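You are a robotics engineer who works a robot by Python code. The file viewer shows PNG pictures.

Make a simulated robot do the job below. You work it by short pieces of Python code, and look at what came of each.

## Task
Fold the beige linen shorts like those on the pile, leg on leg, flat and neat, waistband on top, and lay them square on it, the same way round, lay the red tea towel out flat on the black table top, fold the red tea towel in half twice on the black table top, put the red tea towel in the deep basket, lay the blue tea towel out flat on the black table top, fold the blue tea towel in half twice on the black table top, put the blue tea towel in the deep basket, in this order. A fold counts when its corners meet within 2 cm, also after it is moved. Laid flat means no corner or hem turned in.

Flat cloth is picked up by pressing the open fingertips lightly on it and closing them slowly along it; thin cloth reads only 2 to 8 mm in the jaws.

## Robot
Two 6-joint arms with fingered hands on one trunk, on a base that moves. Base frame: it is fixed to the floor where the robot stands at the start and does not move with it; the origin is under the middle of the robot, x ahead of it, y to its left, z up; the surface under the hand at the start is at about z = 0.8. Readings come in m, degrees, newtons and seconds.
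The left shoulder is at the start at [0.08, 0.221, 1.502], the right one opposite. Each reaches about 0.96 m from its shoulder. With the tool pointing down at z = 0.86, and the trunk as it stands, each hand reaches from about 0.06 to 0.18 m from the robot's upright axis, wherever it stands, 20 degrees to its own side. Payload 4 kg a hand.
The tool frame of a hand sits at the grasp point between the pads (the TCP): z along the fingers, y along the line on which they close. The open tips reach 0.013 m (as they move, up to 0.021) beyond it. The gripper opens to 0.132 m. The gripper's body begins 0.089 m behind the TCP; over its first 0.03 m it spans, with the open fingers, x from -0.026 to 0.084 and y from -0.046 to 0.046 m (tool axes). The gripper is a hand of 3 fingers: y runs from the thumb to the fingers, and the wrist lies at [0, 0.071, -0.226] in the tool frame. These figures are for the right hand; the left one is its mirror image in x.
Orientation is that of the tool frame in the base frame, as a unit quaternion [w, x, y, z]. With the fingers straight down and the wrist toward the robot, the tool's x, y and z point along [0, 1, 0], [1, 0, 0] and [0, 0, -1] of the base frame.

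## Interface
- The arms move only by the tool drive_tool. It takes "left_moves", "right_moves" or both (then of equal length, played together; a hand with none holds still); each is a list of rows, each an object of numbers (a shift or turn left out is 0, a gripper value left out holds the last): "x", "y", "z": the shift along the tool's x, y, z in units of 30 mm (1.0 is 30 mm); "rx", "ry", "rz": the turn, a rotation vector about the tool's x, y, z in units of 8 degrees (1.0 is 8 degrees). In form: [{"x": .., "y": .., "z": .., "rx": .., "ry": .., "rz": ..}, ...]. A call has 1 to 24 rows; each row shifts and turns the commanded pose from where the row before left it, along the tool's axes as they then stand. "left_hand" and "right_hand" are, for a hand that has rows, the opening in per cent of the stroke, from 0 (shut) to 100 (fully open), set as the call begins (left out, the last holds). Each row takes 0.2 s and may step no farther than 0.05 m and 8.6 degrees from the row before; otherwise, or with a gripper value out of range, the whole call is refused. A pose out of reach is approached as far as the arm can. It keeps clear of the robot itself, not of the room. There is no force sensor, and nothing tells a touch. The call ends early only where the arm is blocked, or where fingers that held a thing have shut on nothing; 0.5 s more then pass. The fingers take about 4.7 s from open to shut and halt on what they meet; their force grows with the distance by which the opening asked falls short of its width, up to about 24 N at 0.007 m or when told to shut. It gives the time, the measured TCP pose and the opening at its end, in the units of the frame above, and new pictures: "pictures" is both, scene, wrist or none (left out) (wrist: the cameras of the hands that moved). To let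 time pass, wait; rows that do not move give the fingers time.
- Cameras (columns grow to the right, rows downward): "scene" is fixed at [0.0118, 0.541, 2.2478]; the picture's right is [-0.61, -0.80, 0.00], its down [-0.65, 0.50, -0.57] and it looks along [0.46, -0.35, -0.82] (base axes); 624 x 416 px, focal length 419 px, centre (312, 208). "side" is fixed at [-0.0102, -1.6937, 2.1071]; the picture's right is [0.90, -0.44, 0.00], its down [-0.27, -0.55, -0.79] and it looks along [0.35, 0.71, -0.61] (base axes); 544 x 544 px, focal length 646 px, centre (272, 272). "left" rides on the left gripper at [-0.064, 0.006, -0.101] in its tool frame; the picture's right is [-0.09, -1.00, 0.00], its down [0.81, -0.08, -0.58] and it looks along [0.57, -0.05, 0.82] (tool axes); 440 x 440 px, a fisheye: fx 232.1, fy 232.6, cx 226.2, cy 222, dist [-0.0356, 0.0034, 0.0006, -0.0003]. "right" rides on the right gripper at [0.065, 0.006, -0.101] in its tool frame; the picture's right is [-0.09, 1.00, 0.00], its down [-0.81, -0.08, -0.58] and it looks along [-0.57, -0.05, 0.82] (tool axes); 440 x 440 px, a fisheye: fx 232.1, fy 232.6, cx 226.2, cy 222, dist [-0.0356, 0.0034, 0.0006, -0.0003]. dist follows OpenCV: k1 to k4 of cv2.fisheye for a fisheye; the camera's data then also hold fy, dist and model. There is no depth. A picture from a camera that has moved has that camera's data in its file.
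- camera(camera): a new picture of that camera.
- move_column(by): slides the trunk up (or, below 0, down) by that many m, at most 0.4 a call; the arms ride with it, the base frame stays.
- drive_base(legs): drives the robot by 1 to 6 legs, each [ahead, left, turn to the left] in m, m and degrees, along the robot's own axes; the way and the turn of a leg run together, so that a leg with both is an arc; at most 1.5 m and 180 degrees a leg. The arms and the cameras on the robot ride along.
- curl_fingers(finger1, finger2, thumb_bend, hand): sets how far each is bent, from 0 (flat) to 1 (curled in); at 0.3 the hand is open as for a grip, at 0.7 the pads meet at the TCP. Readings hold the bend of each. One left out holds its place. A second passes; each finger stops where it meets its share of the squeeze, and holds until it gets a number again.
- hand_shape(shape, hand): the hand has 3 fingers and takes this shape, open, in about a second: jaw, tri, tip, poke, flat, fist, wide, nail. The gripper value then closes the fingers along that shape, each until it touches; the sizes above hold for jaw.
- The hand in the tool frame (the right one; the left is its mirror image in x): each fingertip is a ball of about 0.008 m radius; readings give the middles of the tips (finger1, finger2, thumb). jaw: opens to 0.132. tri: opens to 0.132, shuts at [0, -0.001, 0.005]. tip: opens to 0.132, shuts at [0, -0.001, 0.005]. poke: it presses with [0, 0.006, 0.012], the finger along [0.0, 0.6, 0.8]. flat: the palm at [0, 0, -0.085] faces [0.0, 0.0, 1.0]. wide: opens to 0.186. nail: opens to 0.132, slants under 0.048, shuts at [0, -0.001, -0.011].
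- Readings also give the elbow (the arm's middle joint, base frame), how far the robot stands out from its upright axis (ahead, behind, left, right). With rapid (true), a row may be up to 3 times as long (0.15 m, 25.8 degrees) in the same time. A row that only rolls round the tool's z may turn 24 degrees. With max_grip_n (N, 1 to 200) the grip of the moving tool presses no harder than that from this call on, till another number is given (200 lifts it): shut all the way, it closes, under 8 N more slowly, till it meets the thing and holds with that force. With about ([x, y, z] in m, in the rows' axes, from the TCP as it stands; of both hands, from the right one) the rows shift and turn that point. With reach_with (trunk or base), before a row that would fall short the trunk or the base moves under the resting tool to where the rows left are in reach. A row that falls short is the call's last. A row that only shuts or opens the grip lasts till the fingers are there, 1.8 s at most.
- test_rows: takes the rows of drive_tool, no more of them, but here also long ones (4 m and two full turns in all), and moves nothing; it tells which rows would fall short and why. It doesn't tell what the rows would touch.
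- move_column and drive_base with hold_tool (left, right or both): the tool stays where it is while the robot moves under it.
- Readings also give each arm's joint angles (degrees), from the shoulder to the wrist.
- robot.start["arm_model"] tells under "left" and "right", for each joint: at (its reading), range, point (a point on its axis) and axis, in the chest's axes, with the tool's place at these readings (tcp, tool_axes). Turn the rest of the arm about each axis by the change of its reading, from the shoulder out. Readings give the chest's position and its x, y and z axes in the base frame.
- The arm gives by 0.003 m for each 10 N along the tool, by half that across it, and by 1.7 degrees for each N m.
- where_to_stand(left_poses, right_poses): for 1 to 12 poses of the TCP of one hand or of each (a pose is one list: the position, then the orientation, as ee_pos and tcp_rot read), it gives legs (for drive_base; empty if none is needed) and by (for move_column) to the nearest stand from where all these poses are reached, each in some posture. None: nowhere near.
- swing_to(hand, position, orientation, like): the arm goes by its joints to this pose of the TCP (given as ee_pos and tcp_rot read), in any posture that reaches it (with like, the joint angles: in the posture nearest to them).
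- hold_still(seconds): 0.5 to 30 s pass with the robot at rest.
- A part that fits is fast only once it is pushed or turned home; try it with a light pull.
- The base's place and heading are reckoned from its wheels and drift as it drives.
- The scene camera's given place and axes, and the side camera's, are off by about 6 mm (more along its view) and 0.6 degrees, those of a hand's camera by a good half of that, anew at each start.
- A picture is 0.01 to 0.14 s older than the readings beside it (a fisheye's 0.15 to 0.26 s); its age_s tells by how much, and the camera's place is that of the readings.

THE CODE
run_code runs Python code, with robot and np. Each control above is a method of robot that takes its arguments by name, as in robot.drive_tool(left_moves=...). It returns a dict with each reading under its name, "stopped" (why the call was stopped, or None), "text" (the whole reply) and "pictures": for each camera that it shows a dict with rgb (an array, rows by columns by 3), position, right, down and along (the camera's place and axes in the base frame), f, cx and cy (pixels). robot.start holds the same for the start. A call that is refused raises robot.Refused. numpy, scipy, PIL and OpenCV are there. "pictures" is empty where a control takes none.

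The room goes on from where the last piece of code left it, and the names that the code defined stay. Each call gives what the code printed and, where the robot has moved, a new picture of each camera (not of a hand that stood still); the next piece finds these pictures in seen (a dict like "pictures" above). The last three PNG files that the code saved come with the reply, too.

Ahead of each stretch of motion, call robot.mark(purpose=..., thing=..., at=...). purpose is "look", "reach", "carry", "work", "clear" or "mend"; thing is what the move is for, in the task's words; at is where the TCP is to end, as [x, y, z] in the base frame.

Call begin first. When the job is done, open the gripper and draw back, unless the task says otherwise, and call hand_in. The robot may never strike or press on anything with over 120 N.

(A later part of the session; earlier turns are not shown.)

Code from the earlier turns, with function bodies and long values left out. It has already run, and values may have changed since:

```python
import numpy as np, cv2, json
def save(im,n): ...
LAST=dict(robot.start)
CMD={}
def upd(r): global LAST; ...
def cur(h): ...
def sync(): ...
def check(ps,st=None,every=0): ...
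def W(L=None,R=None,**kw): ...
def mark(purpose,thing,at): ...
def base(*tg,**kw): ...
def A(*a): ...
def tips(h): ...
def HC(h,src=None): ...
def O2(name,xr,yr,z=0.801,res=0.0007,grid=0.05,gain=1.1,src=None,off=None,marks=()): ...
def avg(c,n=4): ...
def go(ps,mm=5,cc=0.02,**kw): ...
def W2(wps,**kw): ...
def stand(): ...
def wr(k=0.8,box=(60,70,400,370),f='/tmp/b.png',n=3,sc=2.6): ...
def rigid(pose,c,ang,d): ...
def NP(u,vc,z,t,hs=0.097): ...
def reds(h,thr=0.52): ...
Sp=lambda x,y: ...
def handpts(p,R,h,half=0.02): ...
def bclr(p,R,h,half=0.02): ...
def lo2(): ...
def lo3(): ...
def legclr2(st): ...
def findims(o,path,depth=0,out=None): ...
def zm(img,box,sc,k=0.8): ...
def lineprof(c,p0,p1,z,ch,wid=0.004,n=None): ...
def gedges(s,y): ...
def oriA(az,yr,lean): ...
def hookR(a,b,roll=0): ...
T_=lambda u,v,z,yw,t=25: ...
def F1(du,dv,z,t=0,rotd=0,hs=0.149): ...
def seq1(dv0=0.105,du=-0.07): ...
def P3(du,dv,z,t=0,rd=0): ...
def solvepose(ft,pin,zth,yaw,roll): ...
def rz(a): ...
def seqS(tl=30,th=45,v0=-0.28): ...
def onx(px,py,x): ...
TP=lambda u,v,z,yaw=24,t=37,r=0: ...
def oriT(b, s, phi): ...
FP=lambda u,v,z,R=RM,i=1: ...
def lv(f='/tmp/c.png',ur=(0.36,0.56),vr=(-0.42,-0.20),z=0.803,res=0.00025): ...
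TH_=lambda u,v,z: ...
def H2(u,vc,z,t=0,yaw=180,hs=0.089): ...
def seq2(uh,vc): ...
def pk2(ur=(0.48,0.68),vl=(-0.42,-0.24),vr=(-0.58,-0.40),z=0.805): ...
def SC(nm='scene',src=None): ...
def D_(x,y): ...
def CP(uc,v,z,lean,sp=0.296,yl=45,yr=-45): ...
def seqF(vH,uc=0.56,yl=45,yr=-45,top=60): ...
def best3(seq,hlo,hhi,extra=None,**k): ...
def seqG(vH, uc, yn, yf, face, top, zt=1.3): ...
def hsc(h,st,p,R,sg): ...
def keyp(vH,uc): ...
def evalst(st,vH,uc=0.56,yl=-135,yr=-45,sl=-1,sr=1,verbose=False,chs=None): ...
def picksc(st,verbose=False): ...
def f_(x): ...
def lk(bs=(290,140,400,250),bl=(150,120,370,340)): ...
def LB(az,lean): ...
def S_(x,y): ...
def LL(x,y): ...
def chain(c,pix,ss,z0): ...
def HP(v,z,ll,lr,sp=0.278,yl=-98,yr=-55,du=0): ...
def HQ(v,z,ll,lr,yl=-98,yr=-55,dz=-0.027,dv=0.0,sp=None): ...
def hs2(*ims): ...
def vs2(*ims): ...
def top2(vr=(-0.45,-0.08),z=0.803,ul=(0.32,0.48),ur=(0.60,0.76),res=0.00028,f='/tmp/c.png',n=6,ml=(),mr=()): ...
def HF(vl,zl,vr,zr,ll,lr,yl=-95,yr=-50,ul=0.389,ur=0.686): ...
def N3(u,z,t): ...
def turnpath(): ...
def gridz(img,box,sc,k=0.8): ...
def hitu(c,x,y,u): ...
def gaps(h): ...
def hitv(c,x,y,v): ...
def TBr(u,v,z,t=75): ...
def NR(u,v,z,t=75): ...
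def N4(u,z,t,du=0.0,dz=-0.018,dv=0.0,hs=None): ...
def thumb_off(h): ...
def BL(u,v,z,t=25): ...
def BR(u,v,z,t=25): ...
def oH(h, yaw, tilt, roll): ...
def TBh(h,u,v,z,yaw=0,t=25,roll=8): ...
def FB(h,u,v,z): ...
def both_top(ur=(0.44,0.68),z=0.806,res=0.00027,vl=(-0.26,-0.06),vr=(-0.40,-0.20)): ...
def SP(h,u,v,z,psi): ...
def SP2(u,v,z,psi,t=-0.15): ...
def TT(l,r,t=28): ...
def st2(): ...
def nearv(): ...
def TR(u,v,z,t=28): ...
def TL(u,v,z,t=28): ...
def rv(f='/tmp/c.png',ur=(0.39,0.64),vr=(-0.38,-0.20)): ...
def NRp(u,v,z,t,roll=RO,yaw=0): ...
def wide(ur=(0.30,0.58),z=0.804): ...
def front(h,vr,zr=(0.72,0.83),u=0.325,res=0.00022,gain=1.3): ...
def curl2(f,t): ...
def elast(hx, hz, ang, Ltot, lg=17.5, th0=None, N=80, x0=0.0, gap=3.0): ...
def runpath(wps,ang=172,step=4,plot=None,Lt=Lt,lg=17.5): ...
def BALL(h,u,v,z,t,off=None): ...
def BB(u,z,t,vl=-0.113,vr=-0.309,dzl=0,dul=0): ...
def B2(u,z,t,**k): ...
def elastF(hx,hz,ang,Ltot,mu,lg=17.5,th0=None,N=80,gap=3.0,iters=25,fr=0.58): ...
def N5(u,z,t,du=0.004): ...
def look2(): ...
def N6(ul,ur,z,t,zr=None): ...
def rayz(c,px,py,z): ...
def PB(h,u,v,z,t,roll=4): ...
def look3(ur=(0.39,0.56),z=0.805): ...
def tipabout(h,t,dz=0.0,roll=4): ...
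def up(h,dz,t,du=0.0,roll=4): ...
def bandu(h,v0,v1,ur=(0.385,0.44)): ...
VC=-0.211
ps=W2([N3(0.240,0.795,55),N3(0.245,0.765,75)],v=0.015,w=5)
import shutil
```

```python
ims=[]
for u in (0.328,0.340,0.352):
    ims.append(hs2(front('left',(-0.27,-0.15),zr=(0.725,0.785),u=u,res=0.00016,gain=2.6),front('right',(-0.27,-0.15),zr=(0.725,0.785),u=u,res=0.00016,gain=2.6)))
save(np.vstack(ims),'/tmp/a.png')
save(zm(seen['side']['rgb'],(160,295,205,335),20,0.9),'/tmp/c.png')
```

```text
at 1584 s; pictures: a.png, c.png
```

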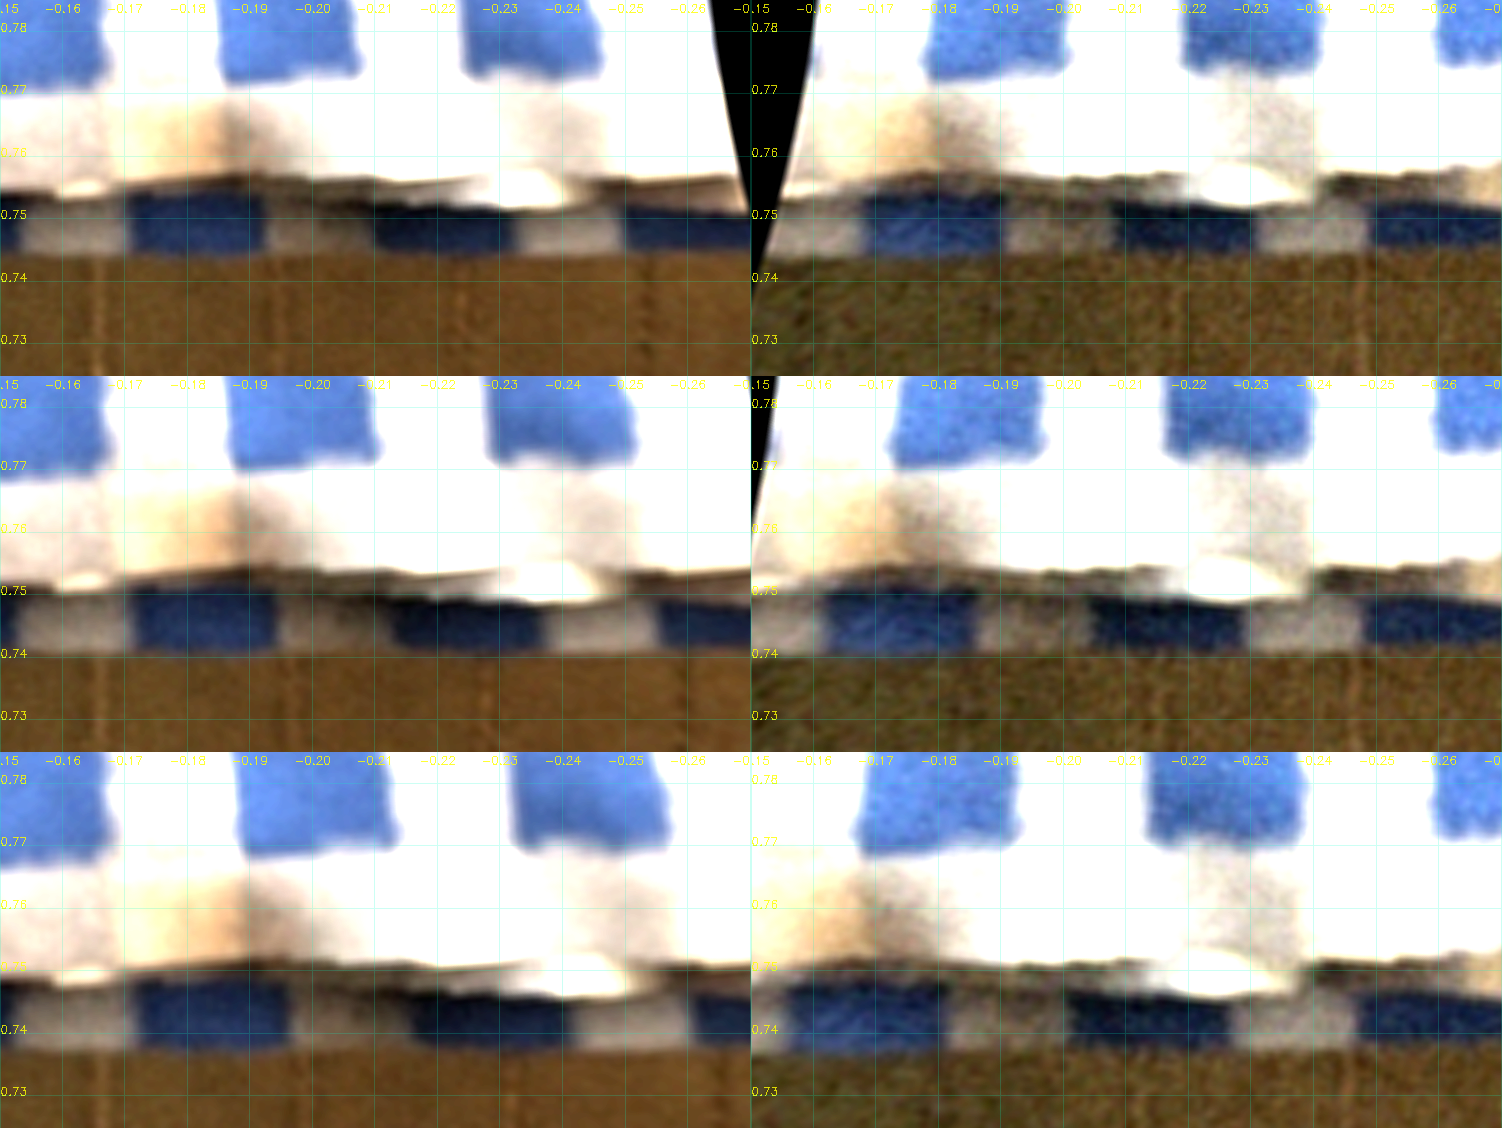

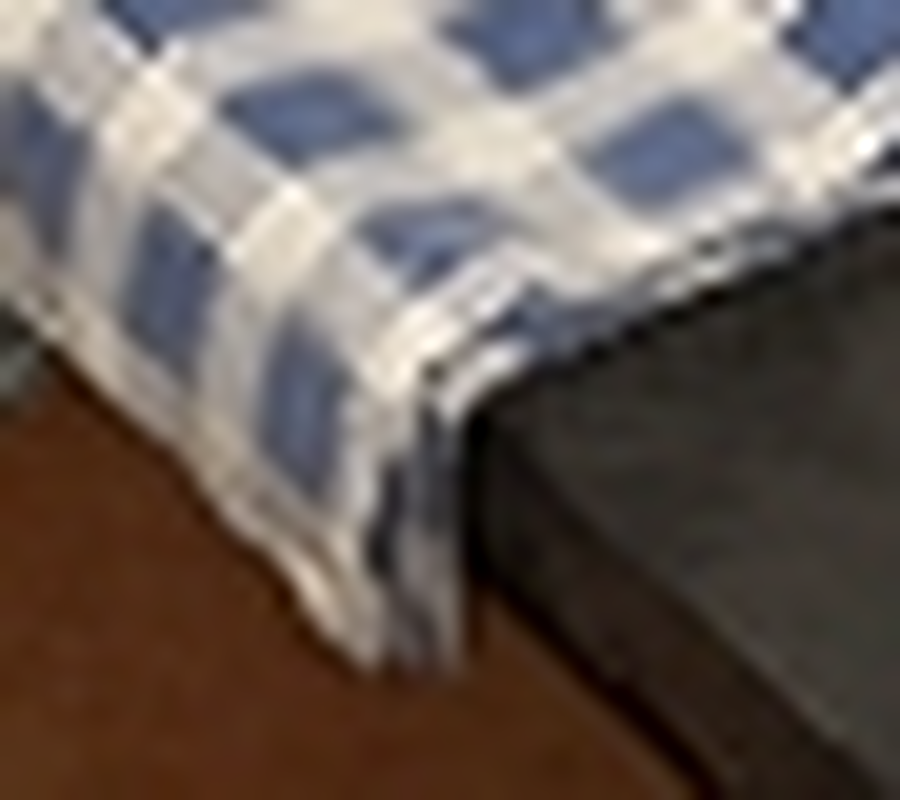

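```python
VC=-0.214
mark('reach','blue tea towel',A(0.322,VC,0.795))
ps=W2([N3(0.352,0.7625,75)],v=0.014,w=4)
go(ps,mm=3,cc=0.0)
for h in ('right','left'): upd(robot.curl_fingers(thumb_bend=0.76,hand=h))
upd(robot.hold_still(seconds=0.8))
def look4():
    for c in ('left','right','side','scene'): avg(c,6)
    save(np.hstack([zm(seen['left']['rgb'],(110,60,380,330),3,0.75),zm(seen['right']['rgb'],(70,60,340,330),3,0.75)]),'/tmp/a.png')
    save(np.hstack([zm(seen['side']['rgb'],(120,250,230,360),7,0.85),zm(seen['scene']['rgb'],(335,220,445,330),7,0.85)]),'/tmp/c.png')
    for h in ('left','right'): print(h,tips(h).round(4).tolist(),LAST[h+'_bend'],gaps(h),((CMD[h][0]-cur(h)[0])*1000).round(1))
look4()
```

```text
rows 10 margin (48.4, 'left', 0, [-23.0, -18.0, 79.0, -16.0, -28.0, 29.0]) clear (0.126, 0) jump 3 minj4 65
left [[0.3736, -0.1291, 0.8295], [0.3774, -0.1053, 0.8299], [0.3512, -0.1164, 0.7601]] [0.3, 0.3, 0.75] [0.0741 0.0754] [0.9 0.4 2.2]
right [[0.3738, -0.2994, 0.8312], [0.3775, -0.3231, 0.8302], [0.3512, -0.3119, 0.7609]] [0.3, 0.3, 0.76] [0.0749 0.075 ] [0.6 0.1 1.5]
at 1590 s; pictures: scene, right, left, side, a.png, c.png
```

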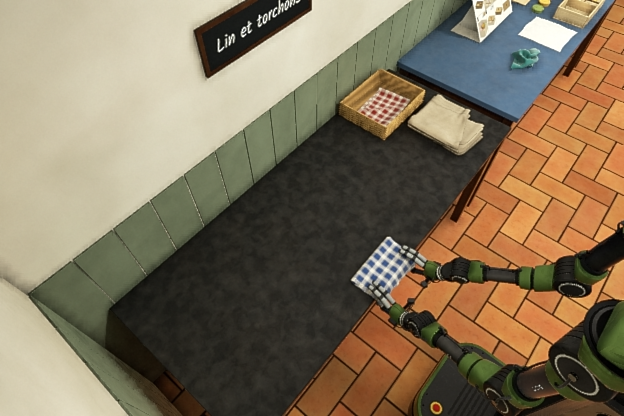

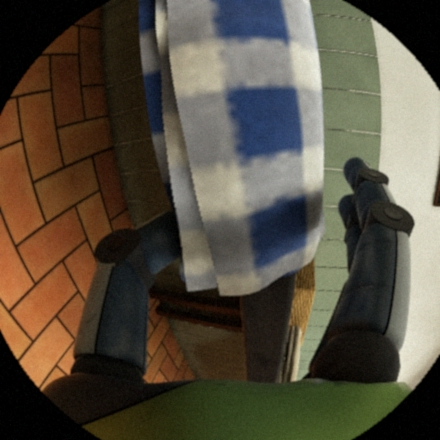

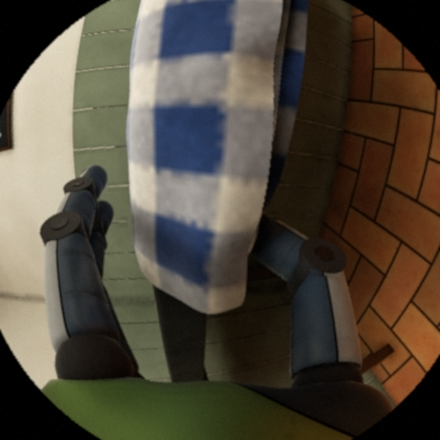

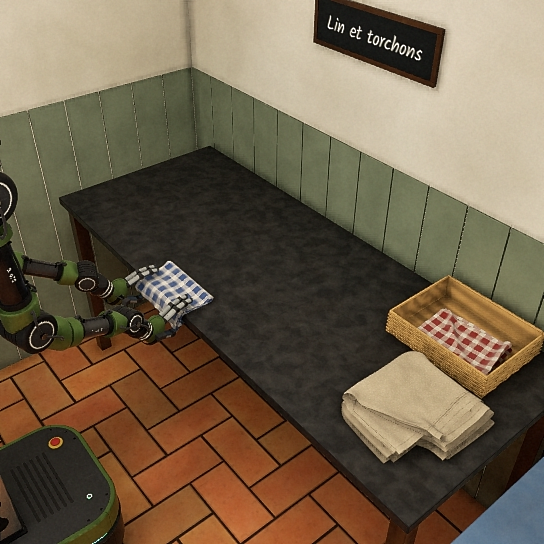

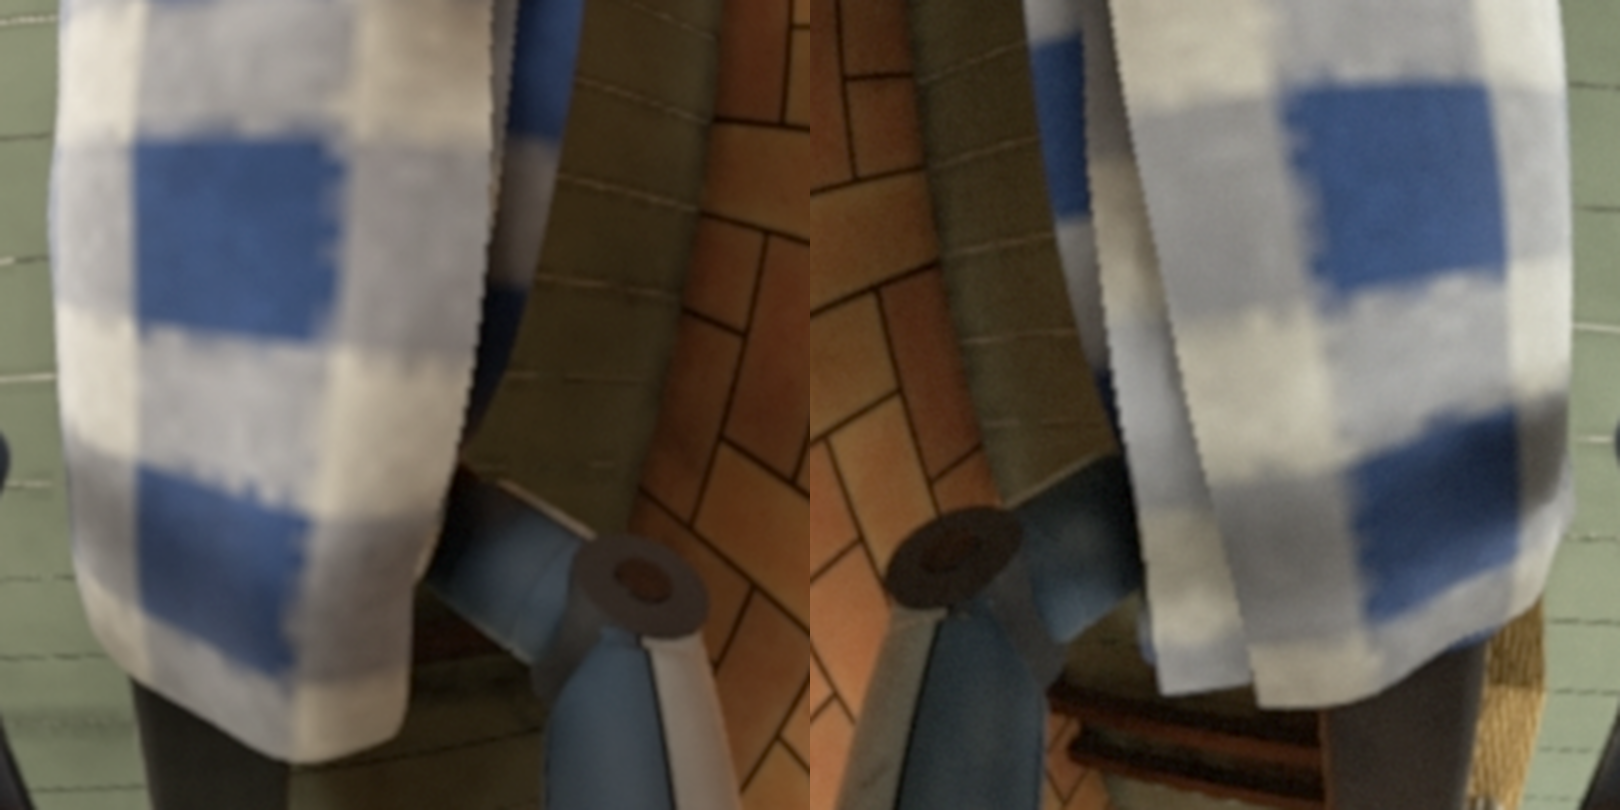

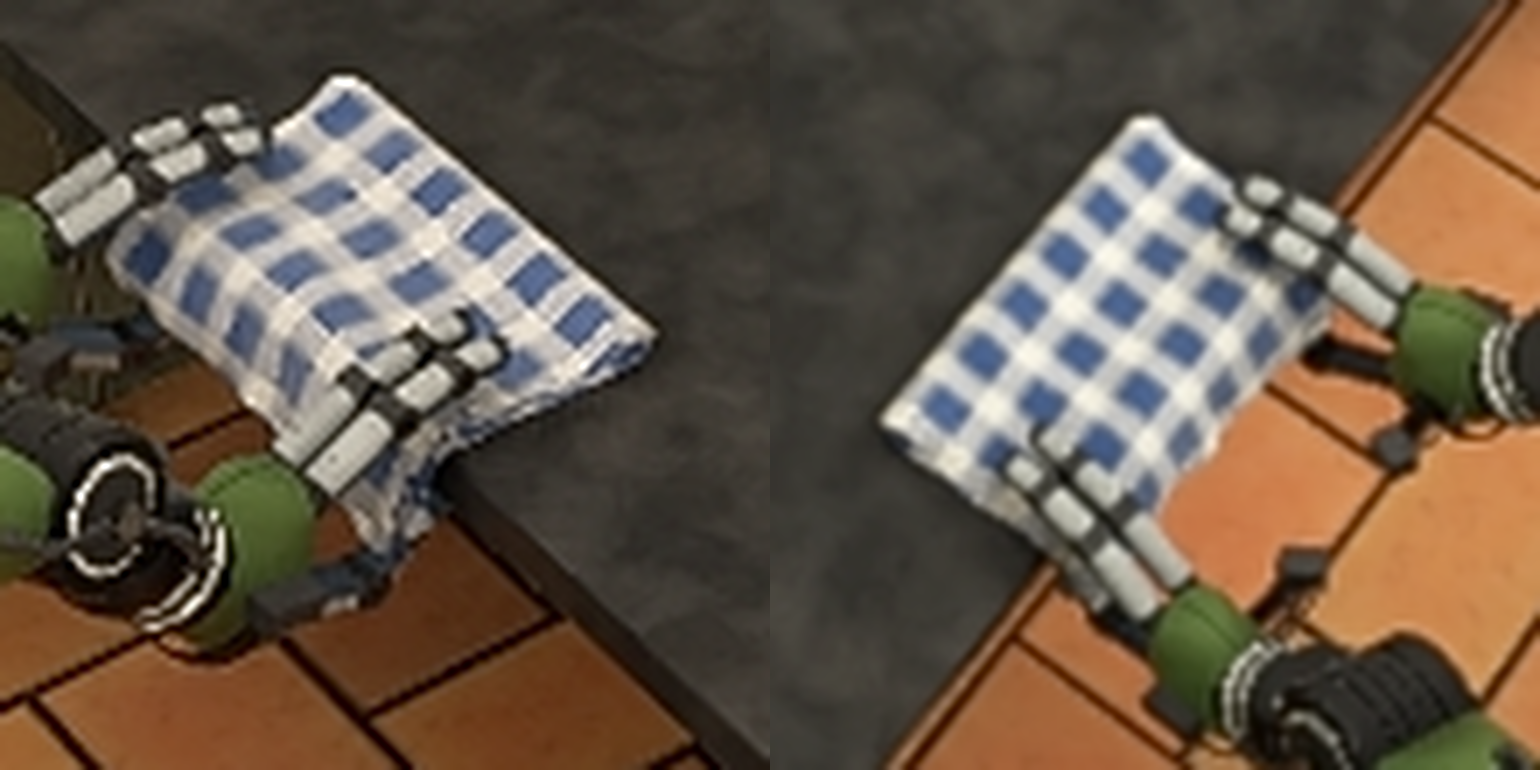

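```python
ps=W2([N3(0.340,0.761,79),N3(0.326,0.7625,83),N3(0.3225,0.771,83)],v=0.005,w=2)
go(ps,mm=3,cc=0.0)
look4()
```

```text
rows 9 margin (48.4, 'right', 5, [-21.0, -5.0, 62.0, -29.0, -16.0, 38.0]) clear (0.126, 0) jump 6 minj4 62
left [[0.3342, -0.1296, 0.8416], [0.338, -0.1057, 0.8426], [0.3219, -0.1164, 0.7697]] [0.3, 0.3, 0.76] [0.0741 0.0754] [0.8 0.4 1.1]
right [[0.334, -0.2994, 0.8425], [0.3377, -0.3232, 0.8421], [0.3216, -0.3122, 0.7687]] [0.3, 0.3, 0.76] [0.076  0.0759] [0.8 0.1 1.1]
at 1593 s; pictures: scene, right, left, side, a.png, c.png
```

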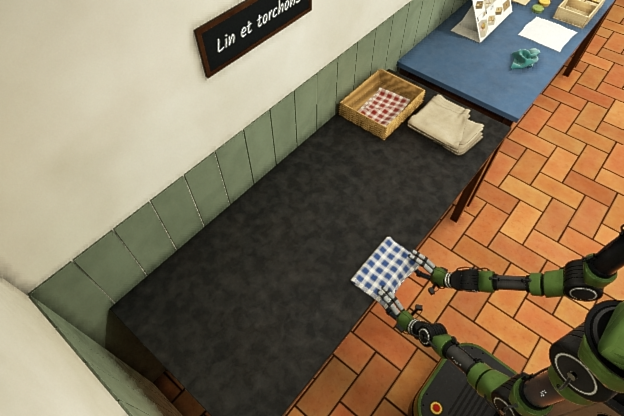

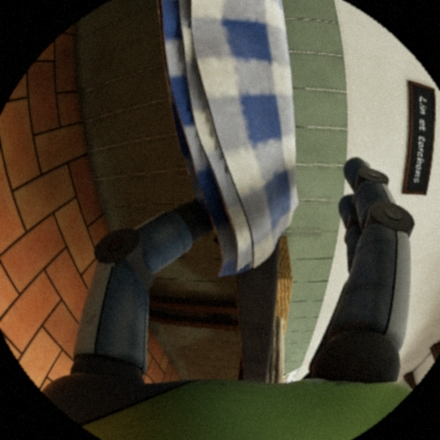

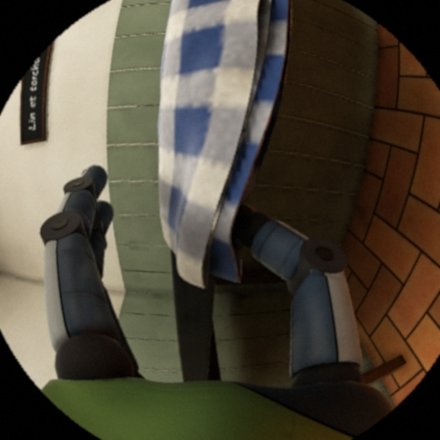

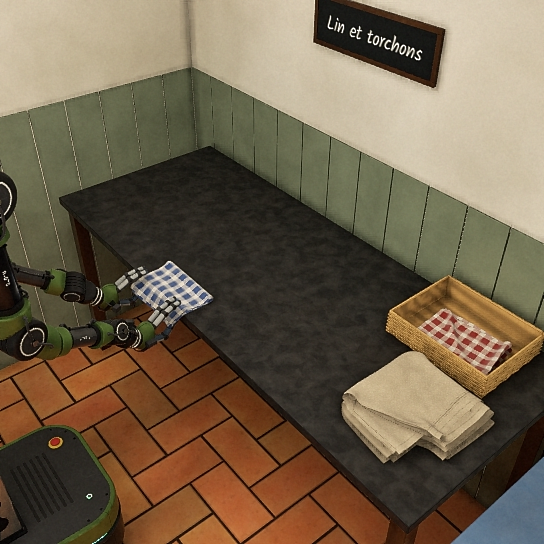

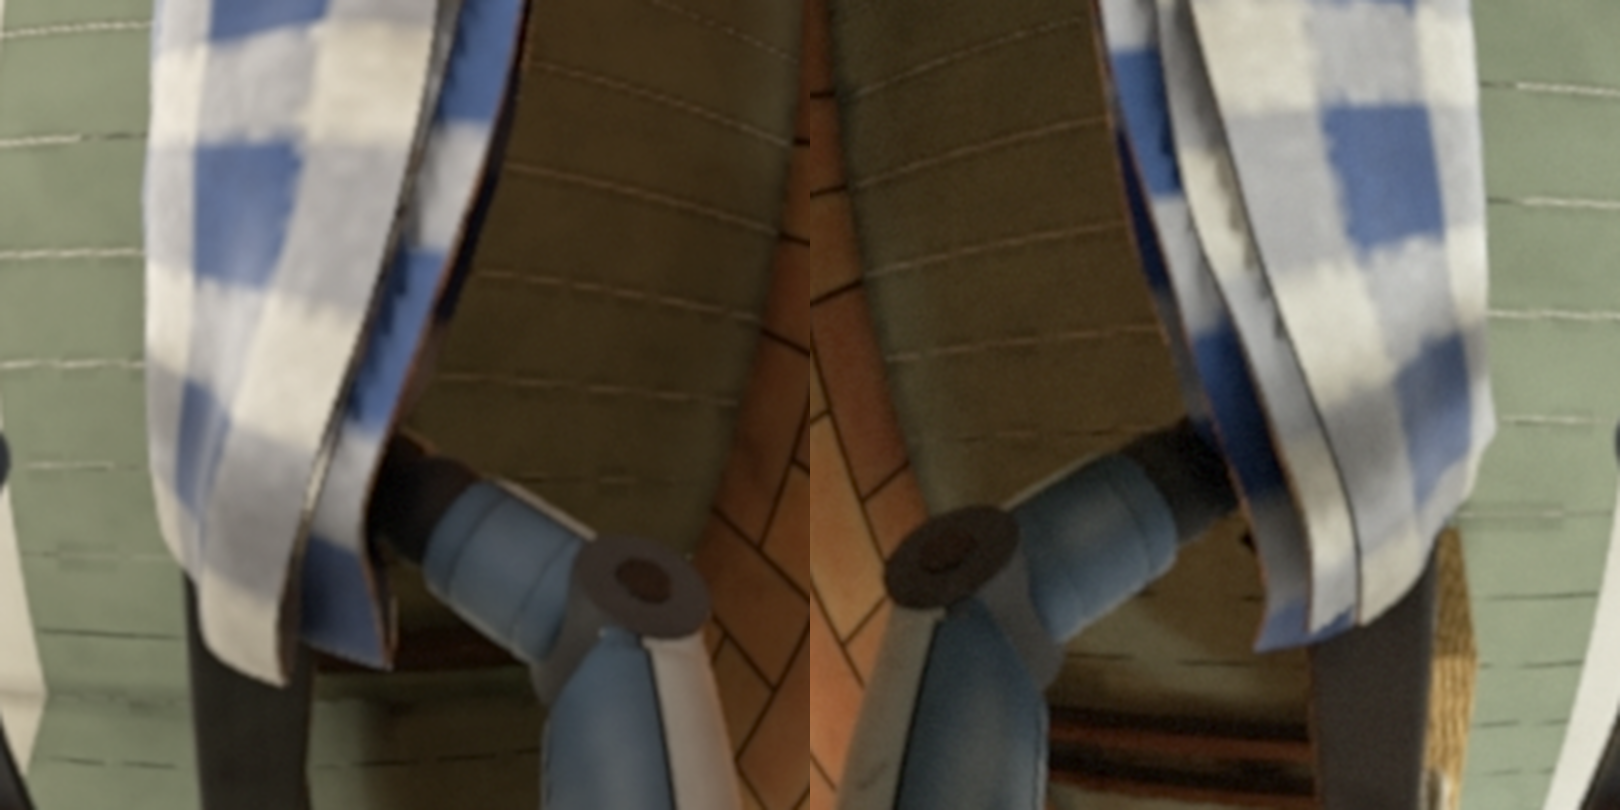

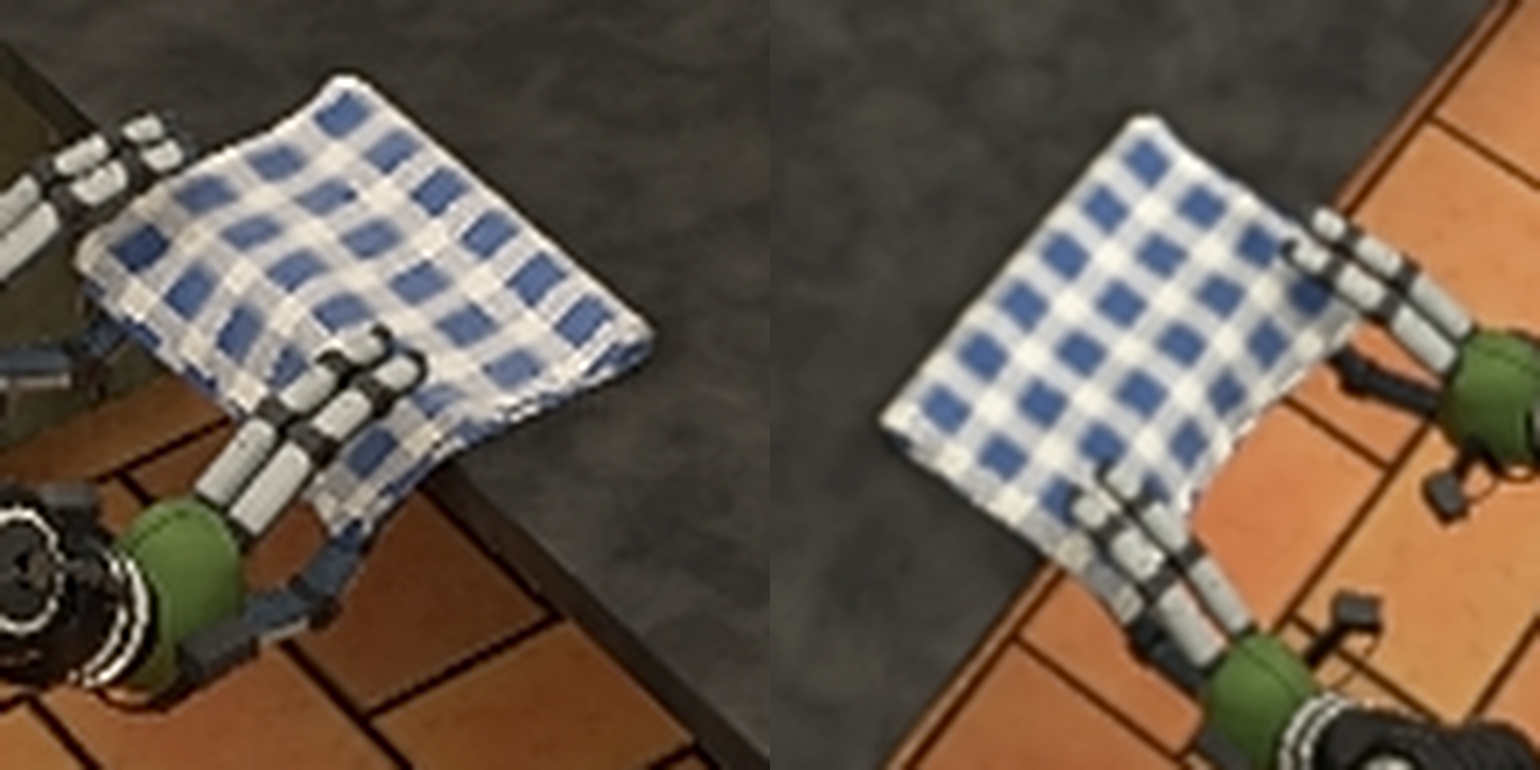

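```python
ps=W2([N3(0.324,0.783,83),N3(0.324,0.795,81)],v=0.005,w=2)
go(ps,mm=3,cc=0.0)
look4()
```

```text
rows 7 margin (52.2, 'right', 0, [-21.0, -7.0, 66.0, -27.0, -18.0, 36.0]) clear (0.126, 0) jump 2 minj4 66
left [[0.3375, -0.1294, 0.8651], [0.3413, -0.1055, 0.8659], [0.3229, -0.1165, 0.7936]] [0.3, 0.3, 0.76] [0.0741 0.0754] [1.3 0.5 1.2]
right [[0.338, -0.2991, 0.8656], [0.3416, -0.3228, 0.8651], [0.3231, -0.3121, 0.7923]] [0.3, 0.3, 0.76] [0.076  0.0759] [0.8 0.  1.5]
at 1595 s; pictures: scene, right, left, side, a.png, c.png
```

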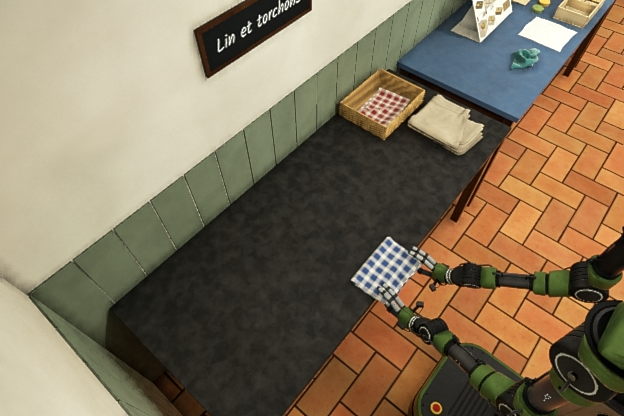

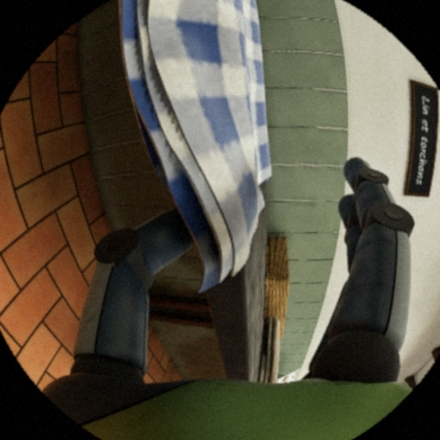

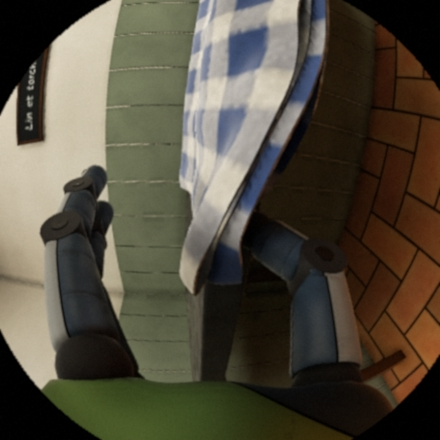

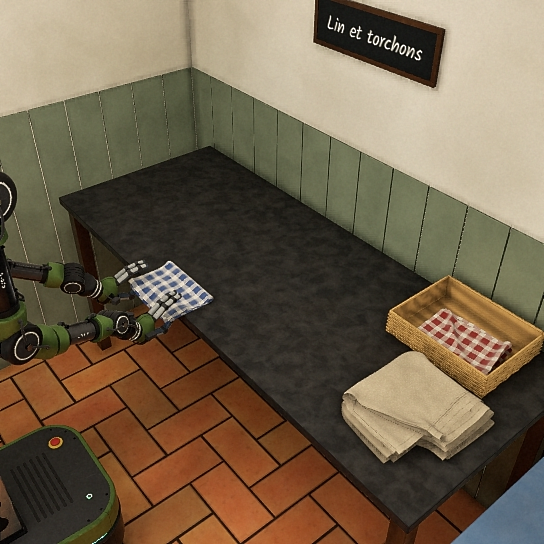

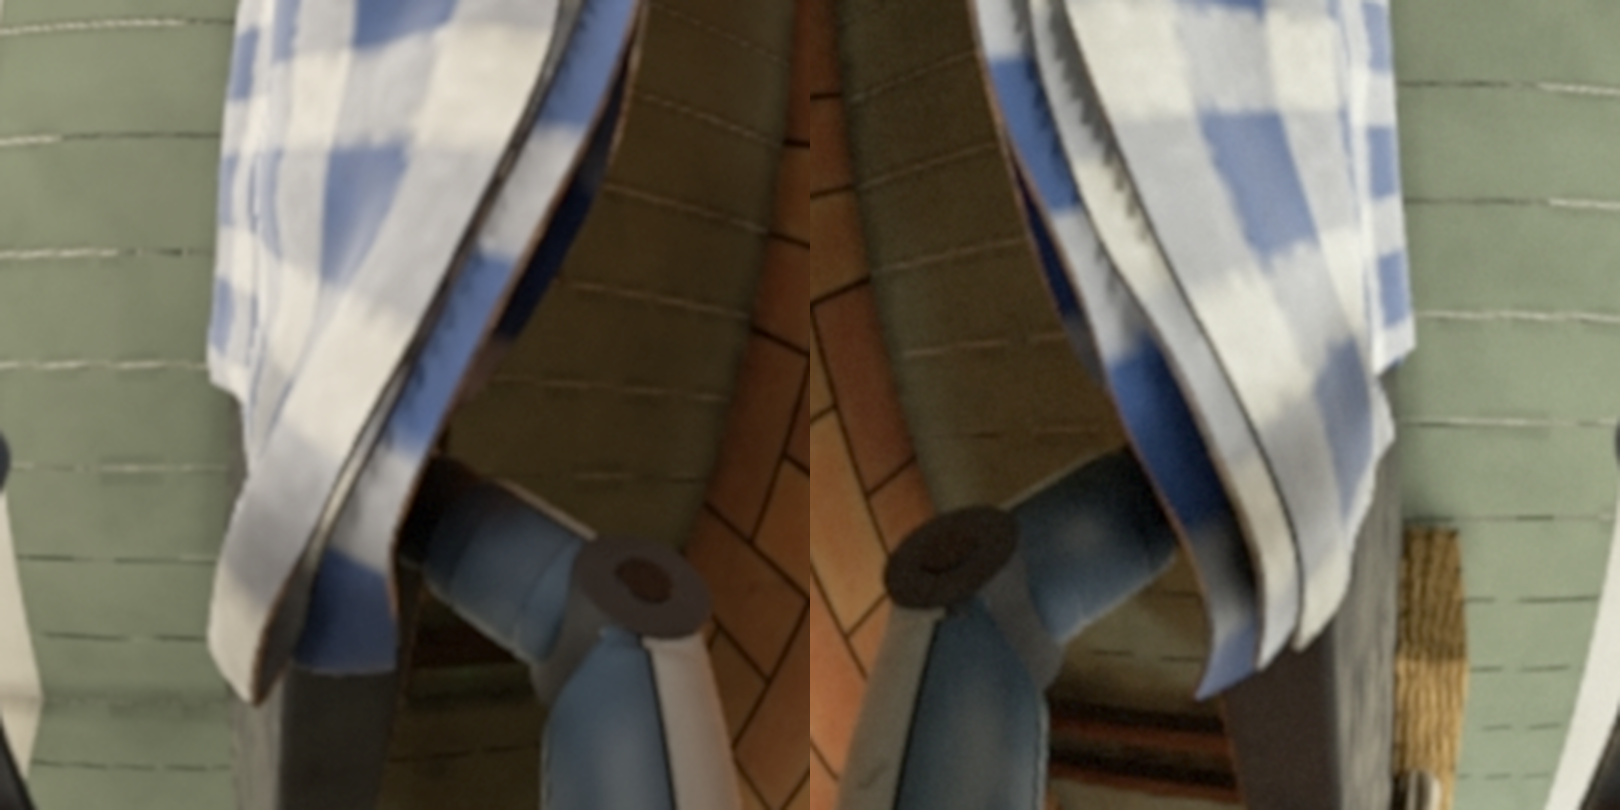

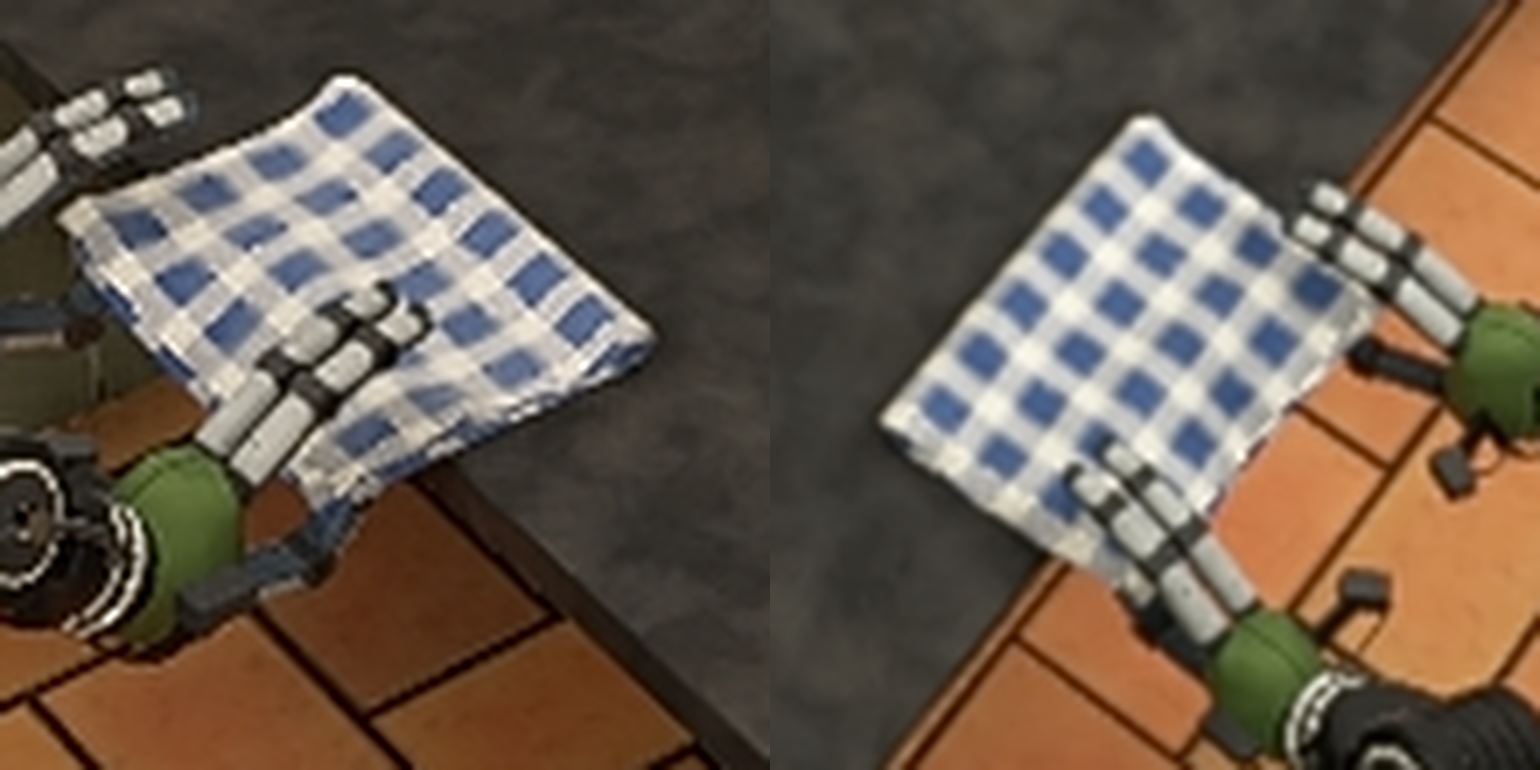

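```python
for h in ('right','left'): upd(robot.curl_fingers(finger1=0.76,finger2=0.76,hand=h))
upd(robot.hold_still(seconds=1.2))
look4()
```

```text
left [[0.3263, -0.1301, 0.8054], [0.3306, -0.1063, 0.807], [0.3225, -0.1168, 0.7915]] [0.69, 0.67, 0.75] [0.0196 0.0204] [ 2.5  0.7 -1. ]
right [[0.3296, -0.2988, 0.8078], [0.3337, -0.3217, 0.8092], [0.3224, -0.3114, 0.7922]] [0.66, 0.64, 0.74] [0.0213 0.0228] [ 1.9 -0.4 -0.9]
at 1599 s; pictures: scene, right, left, side, a.png, c.png
```

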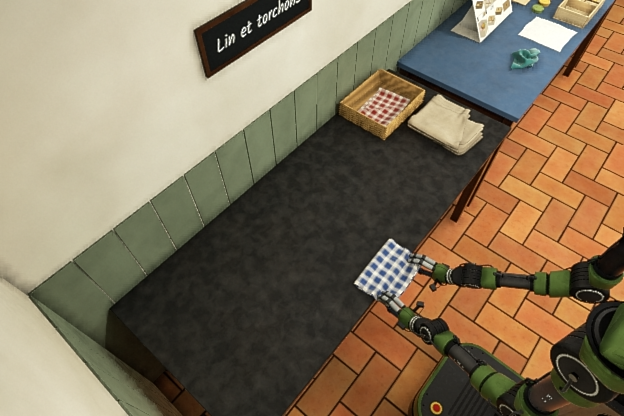

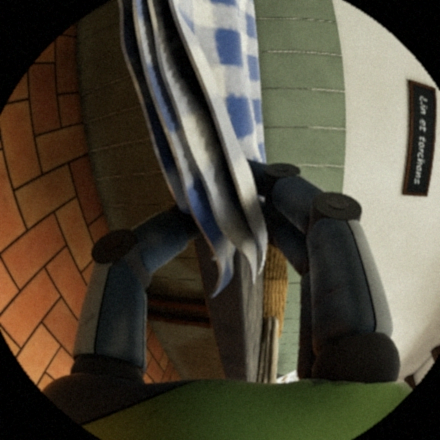

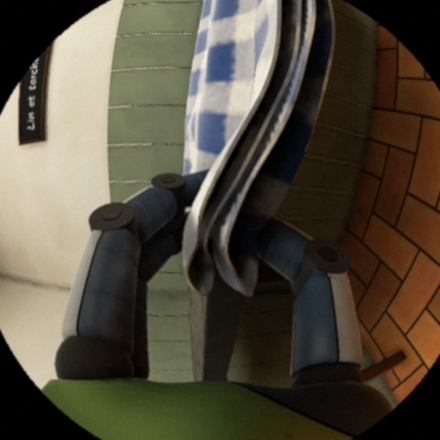

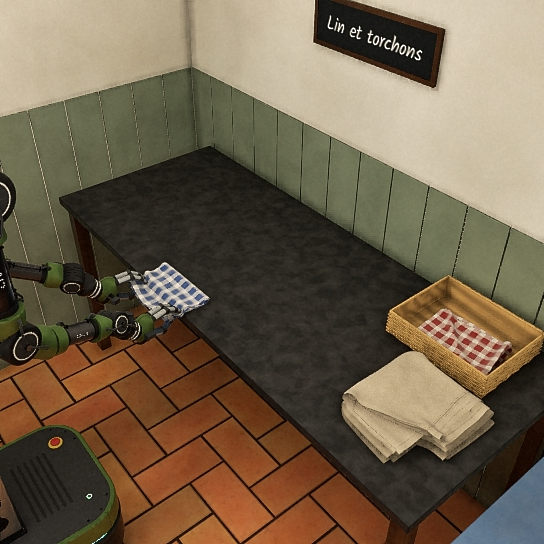

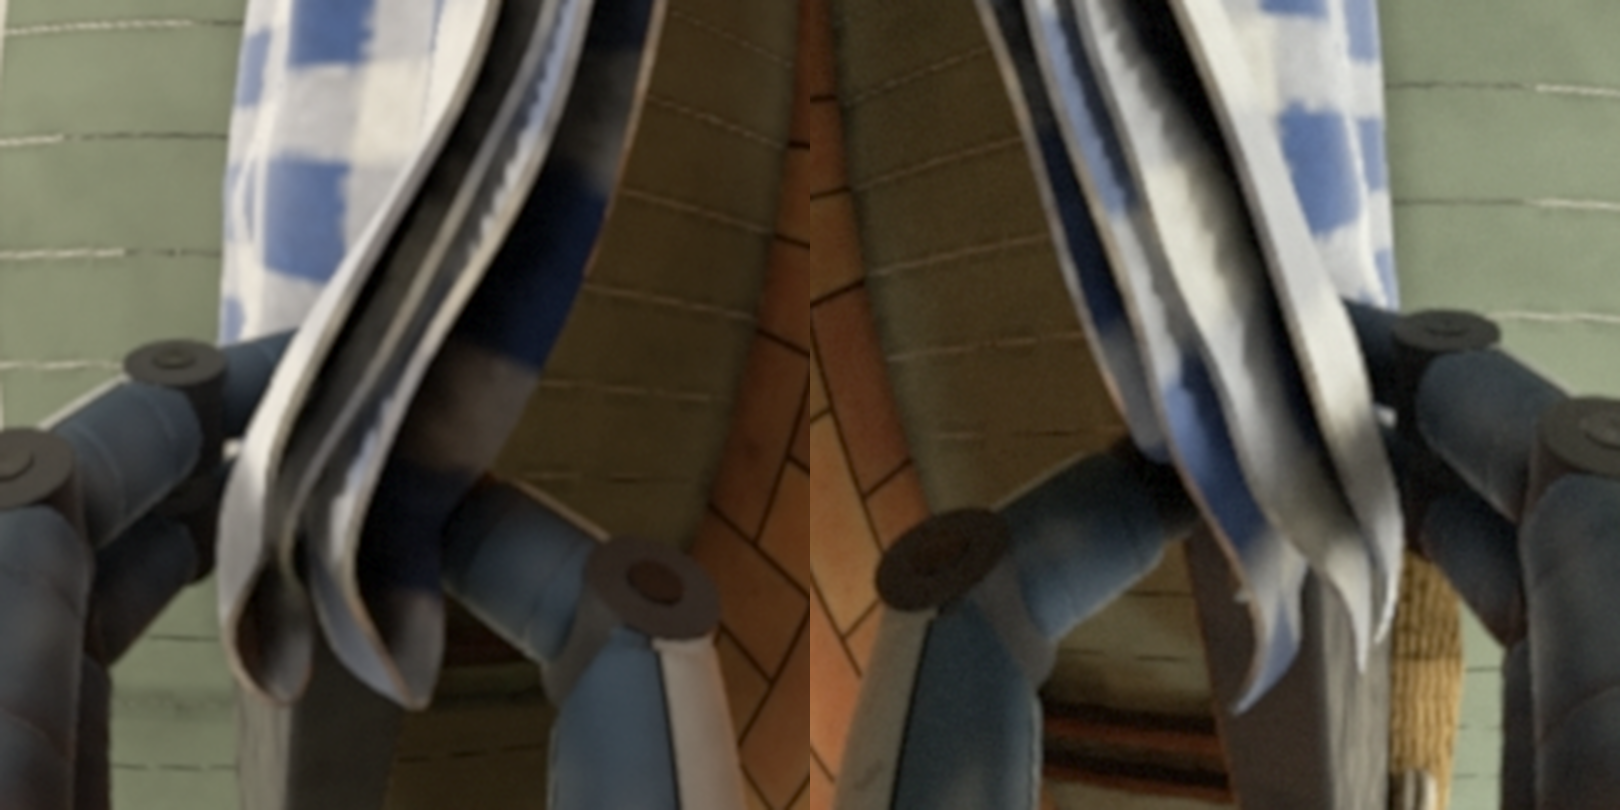

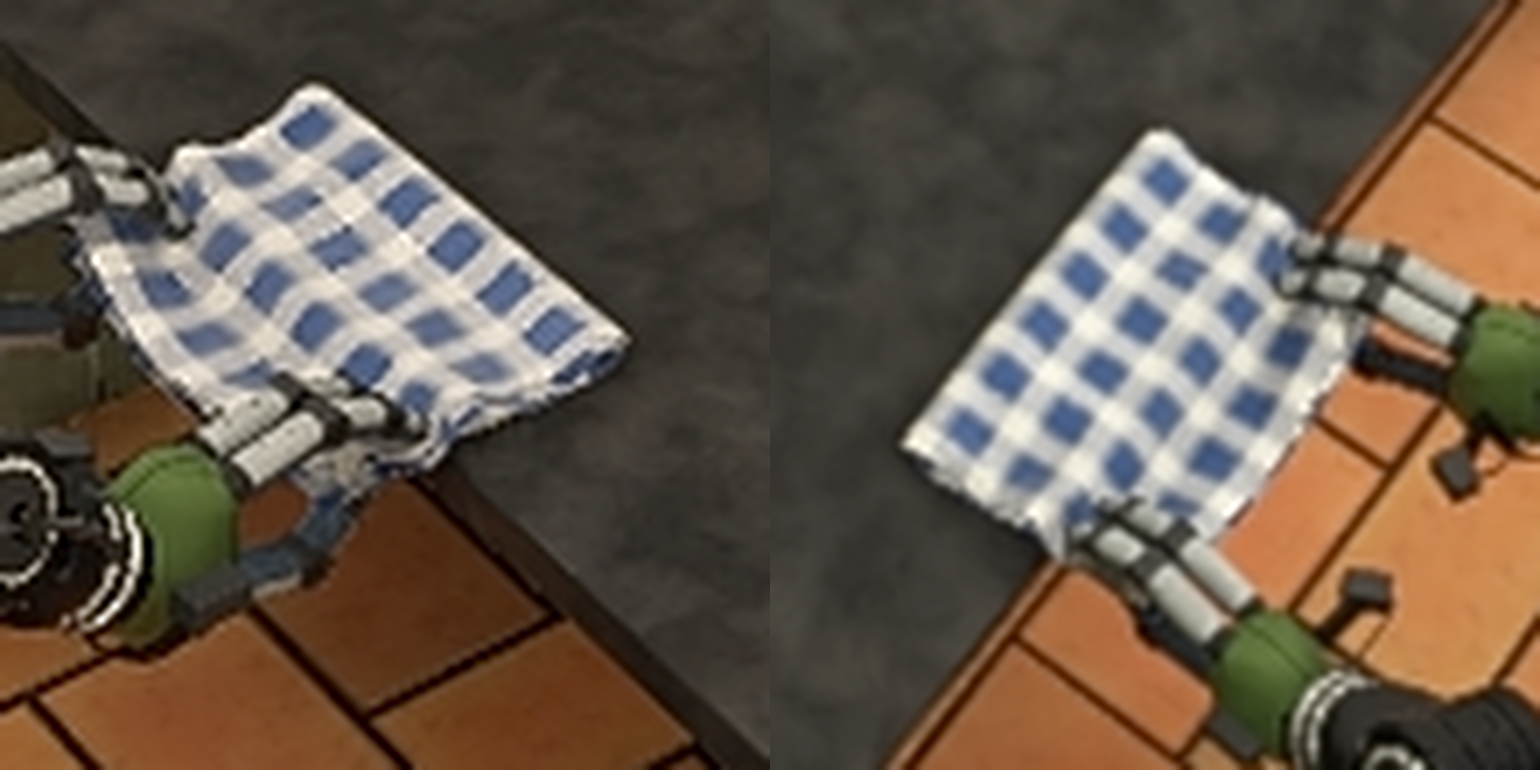

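```python
mark('carry','blue tea towel',A(0.43,VC,1.085))
ps=W2([N3(0.322,0.810,79)],v=0.005,w=2)
go(ps,mm=3,cc=0.0)
look4()
```

```text
rows 5 margin (54.2, 'left', 4, [-18.0, -12.0, 81.0, -12.0, -30.0, 20.0]) clear (0.126, 0) jump 2 minj4 75
left [[0.3256, -0.1288, 0.8179], [0.3298, -0.1056, 0.8168], [0.3219, -0.1171, 0.804]] [0.7, 0.7, 0.75] [0.0186 0.0189] [0.4 0.7 0.7]
right [[0.3294, -0.2998, 0.8199], [0.3315, -0.3222, 0.8192], [0.3223, -0.3119, 0.8031]] [0.67, 0.67, 0.74] [0.0219 0.0213] [0.3 0.2 1.5]
at 1601 s; pictures: scene, right, left, side, a.png, c.png
```

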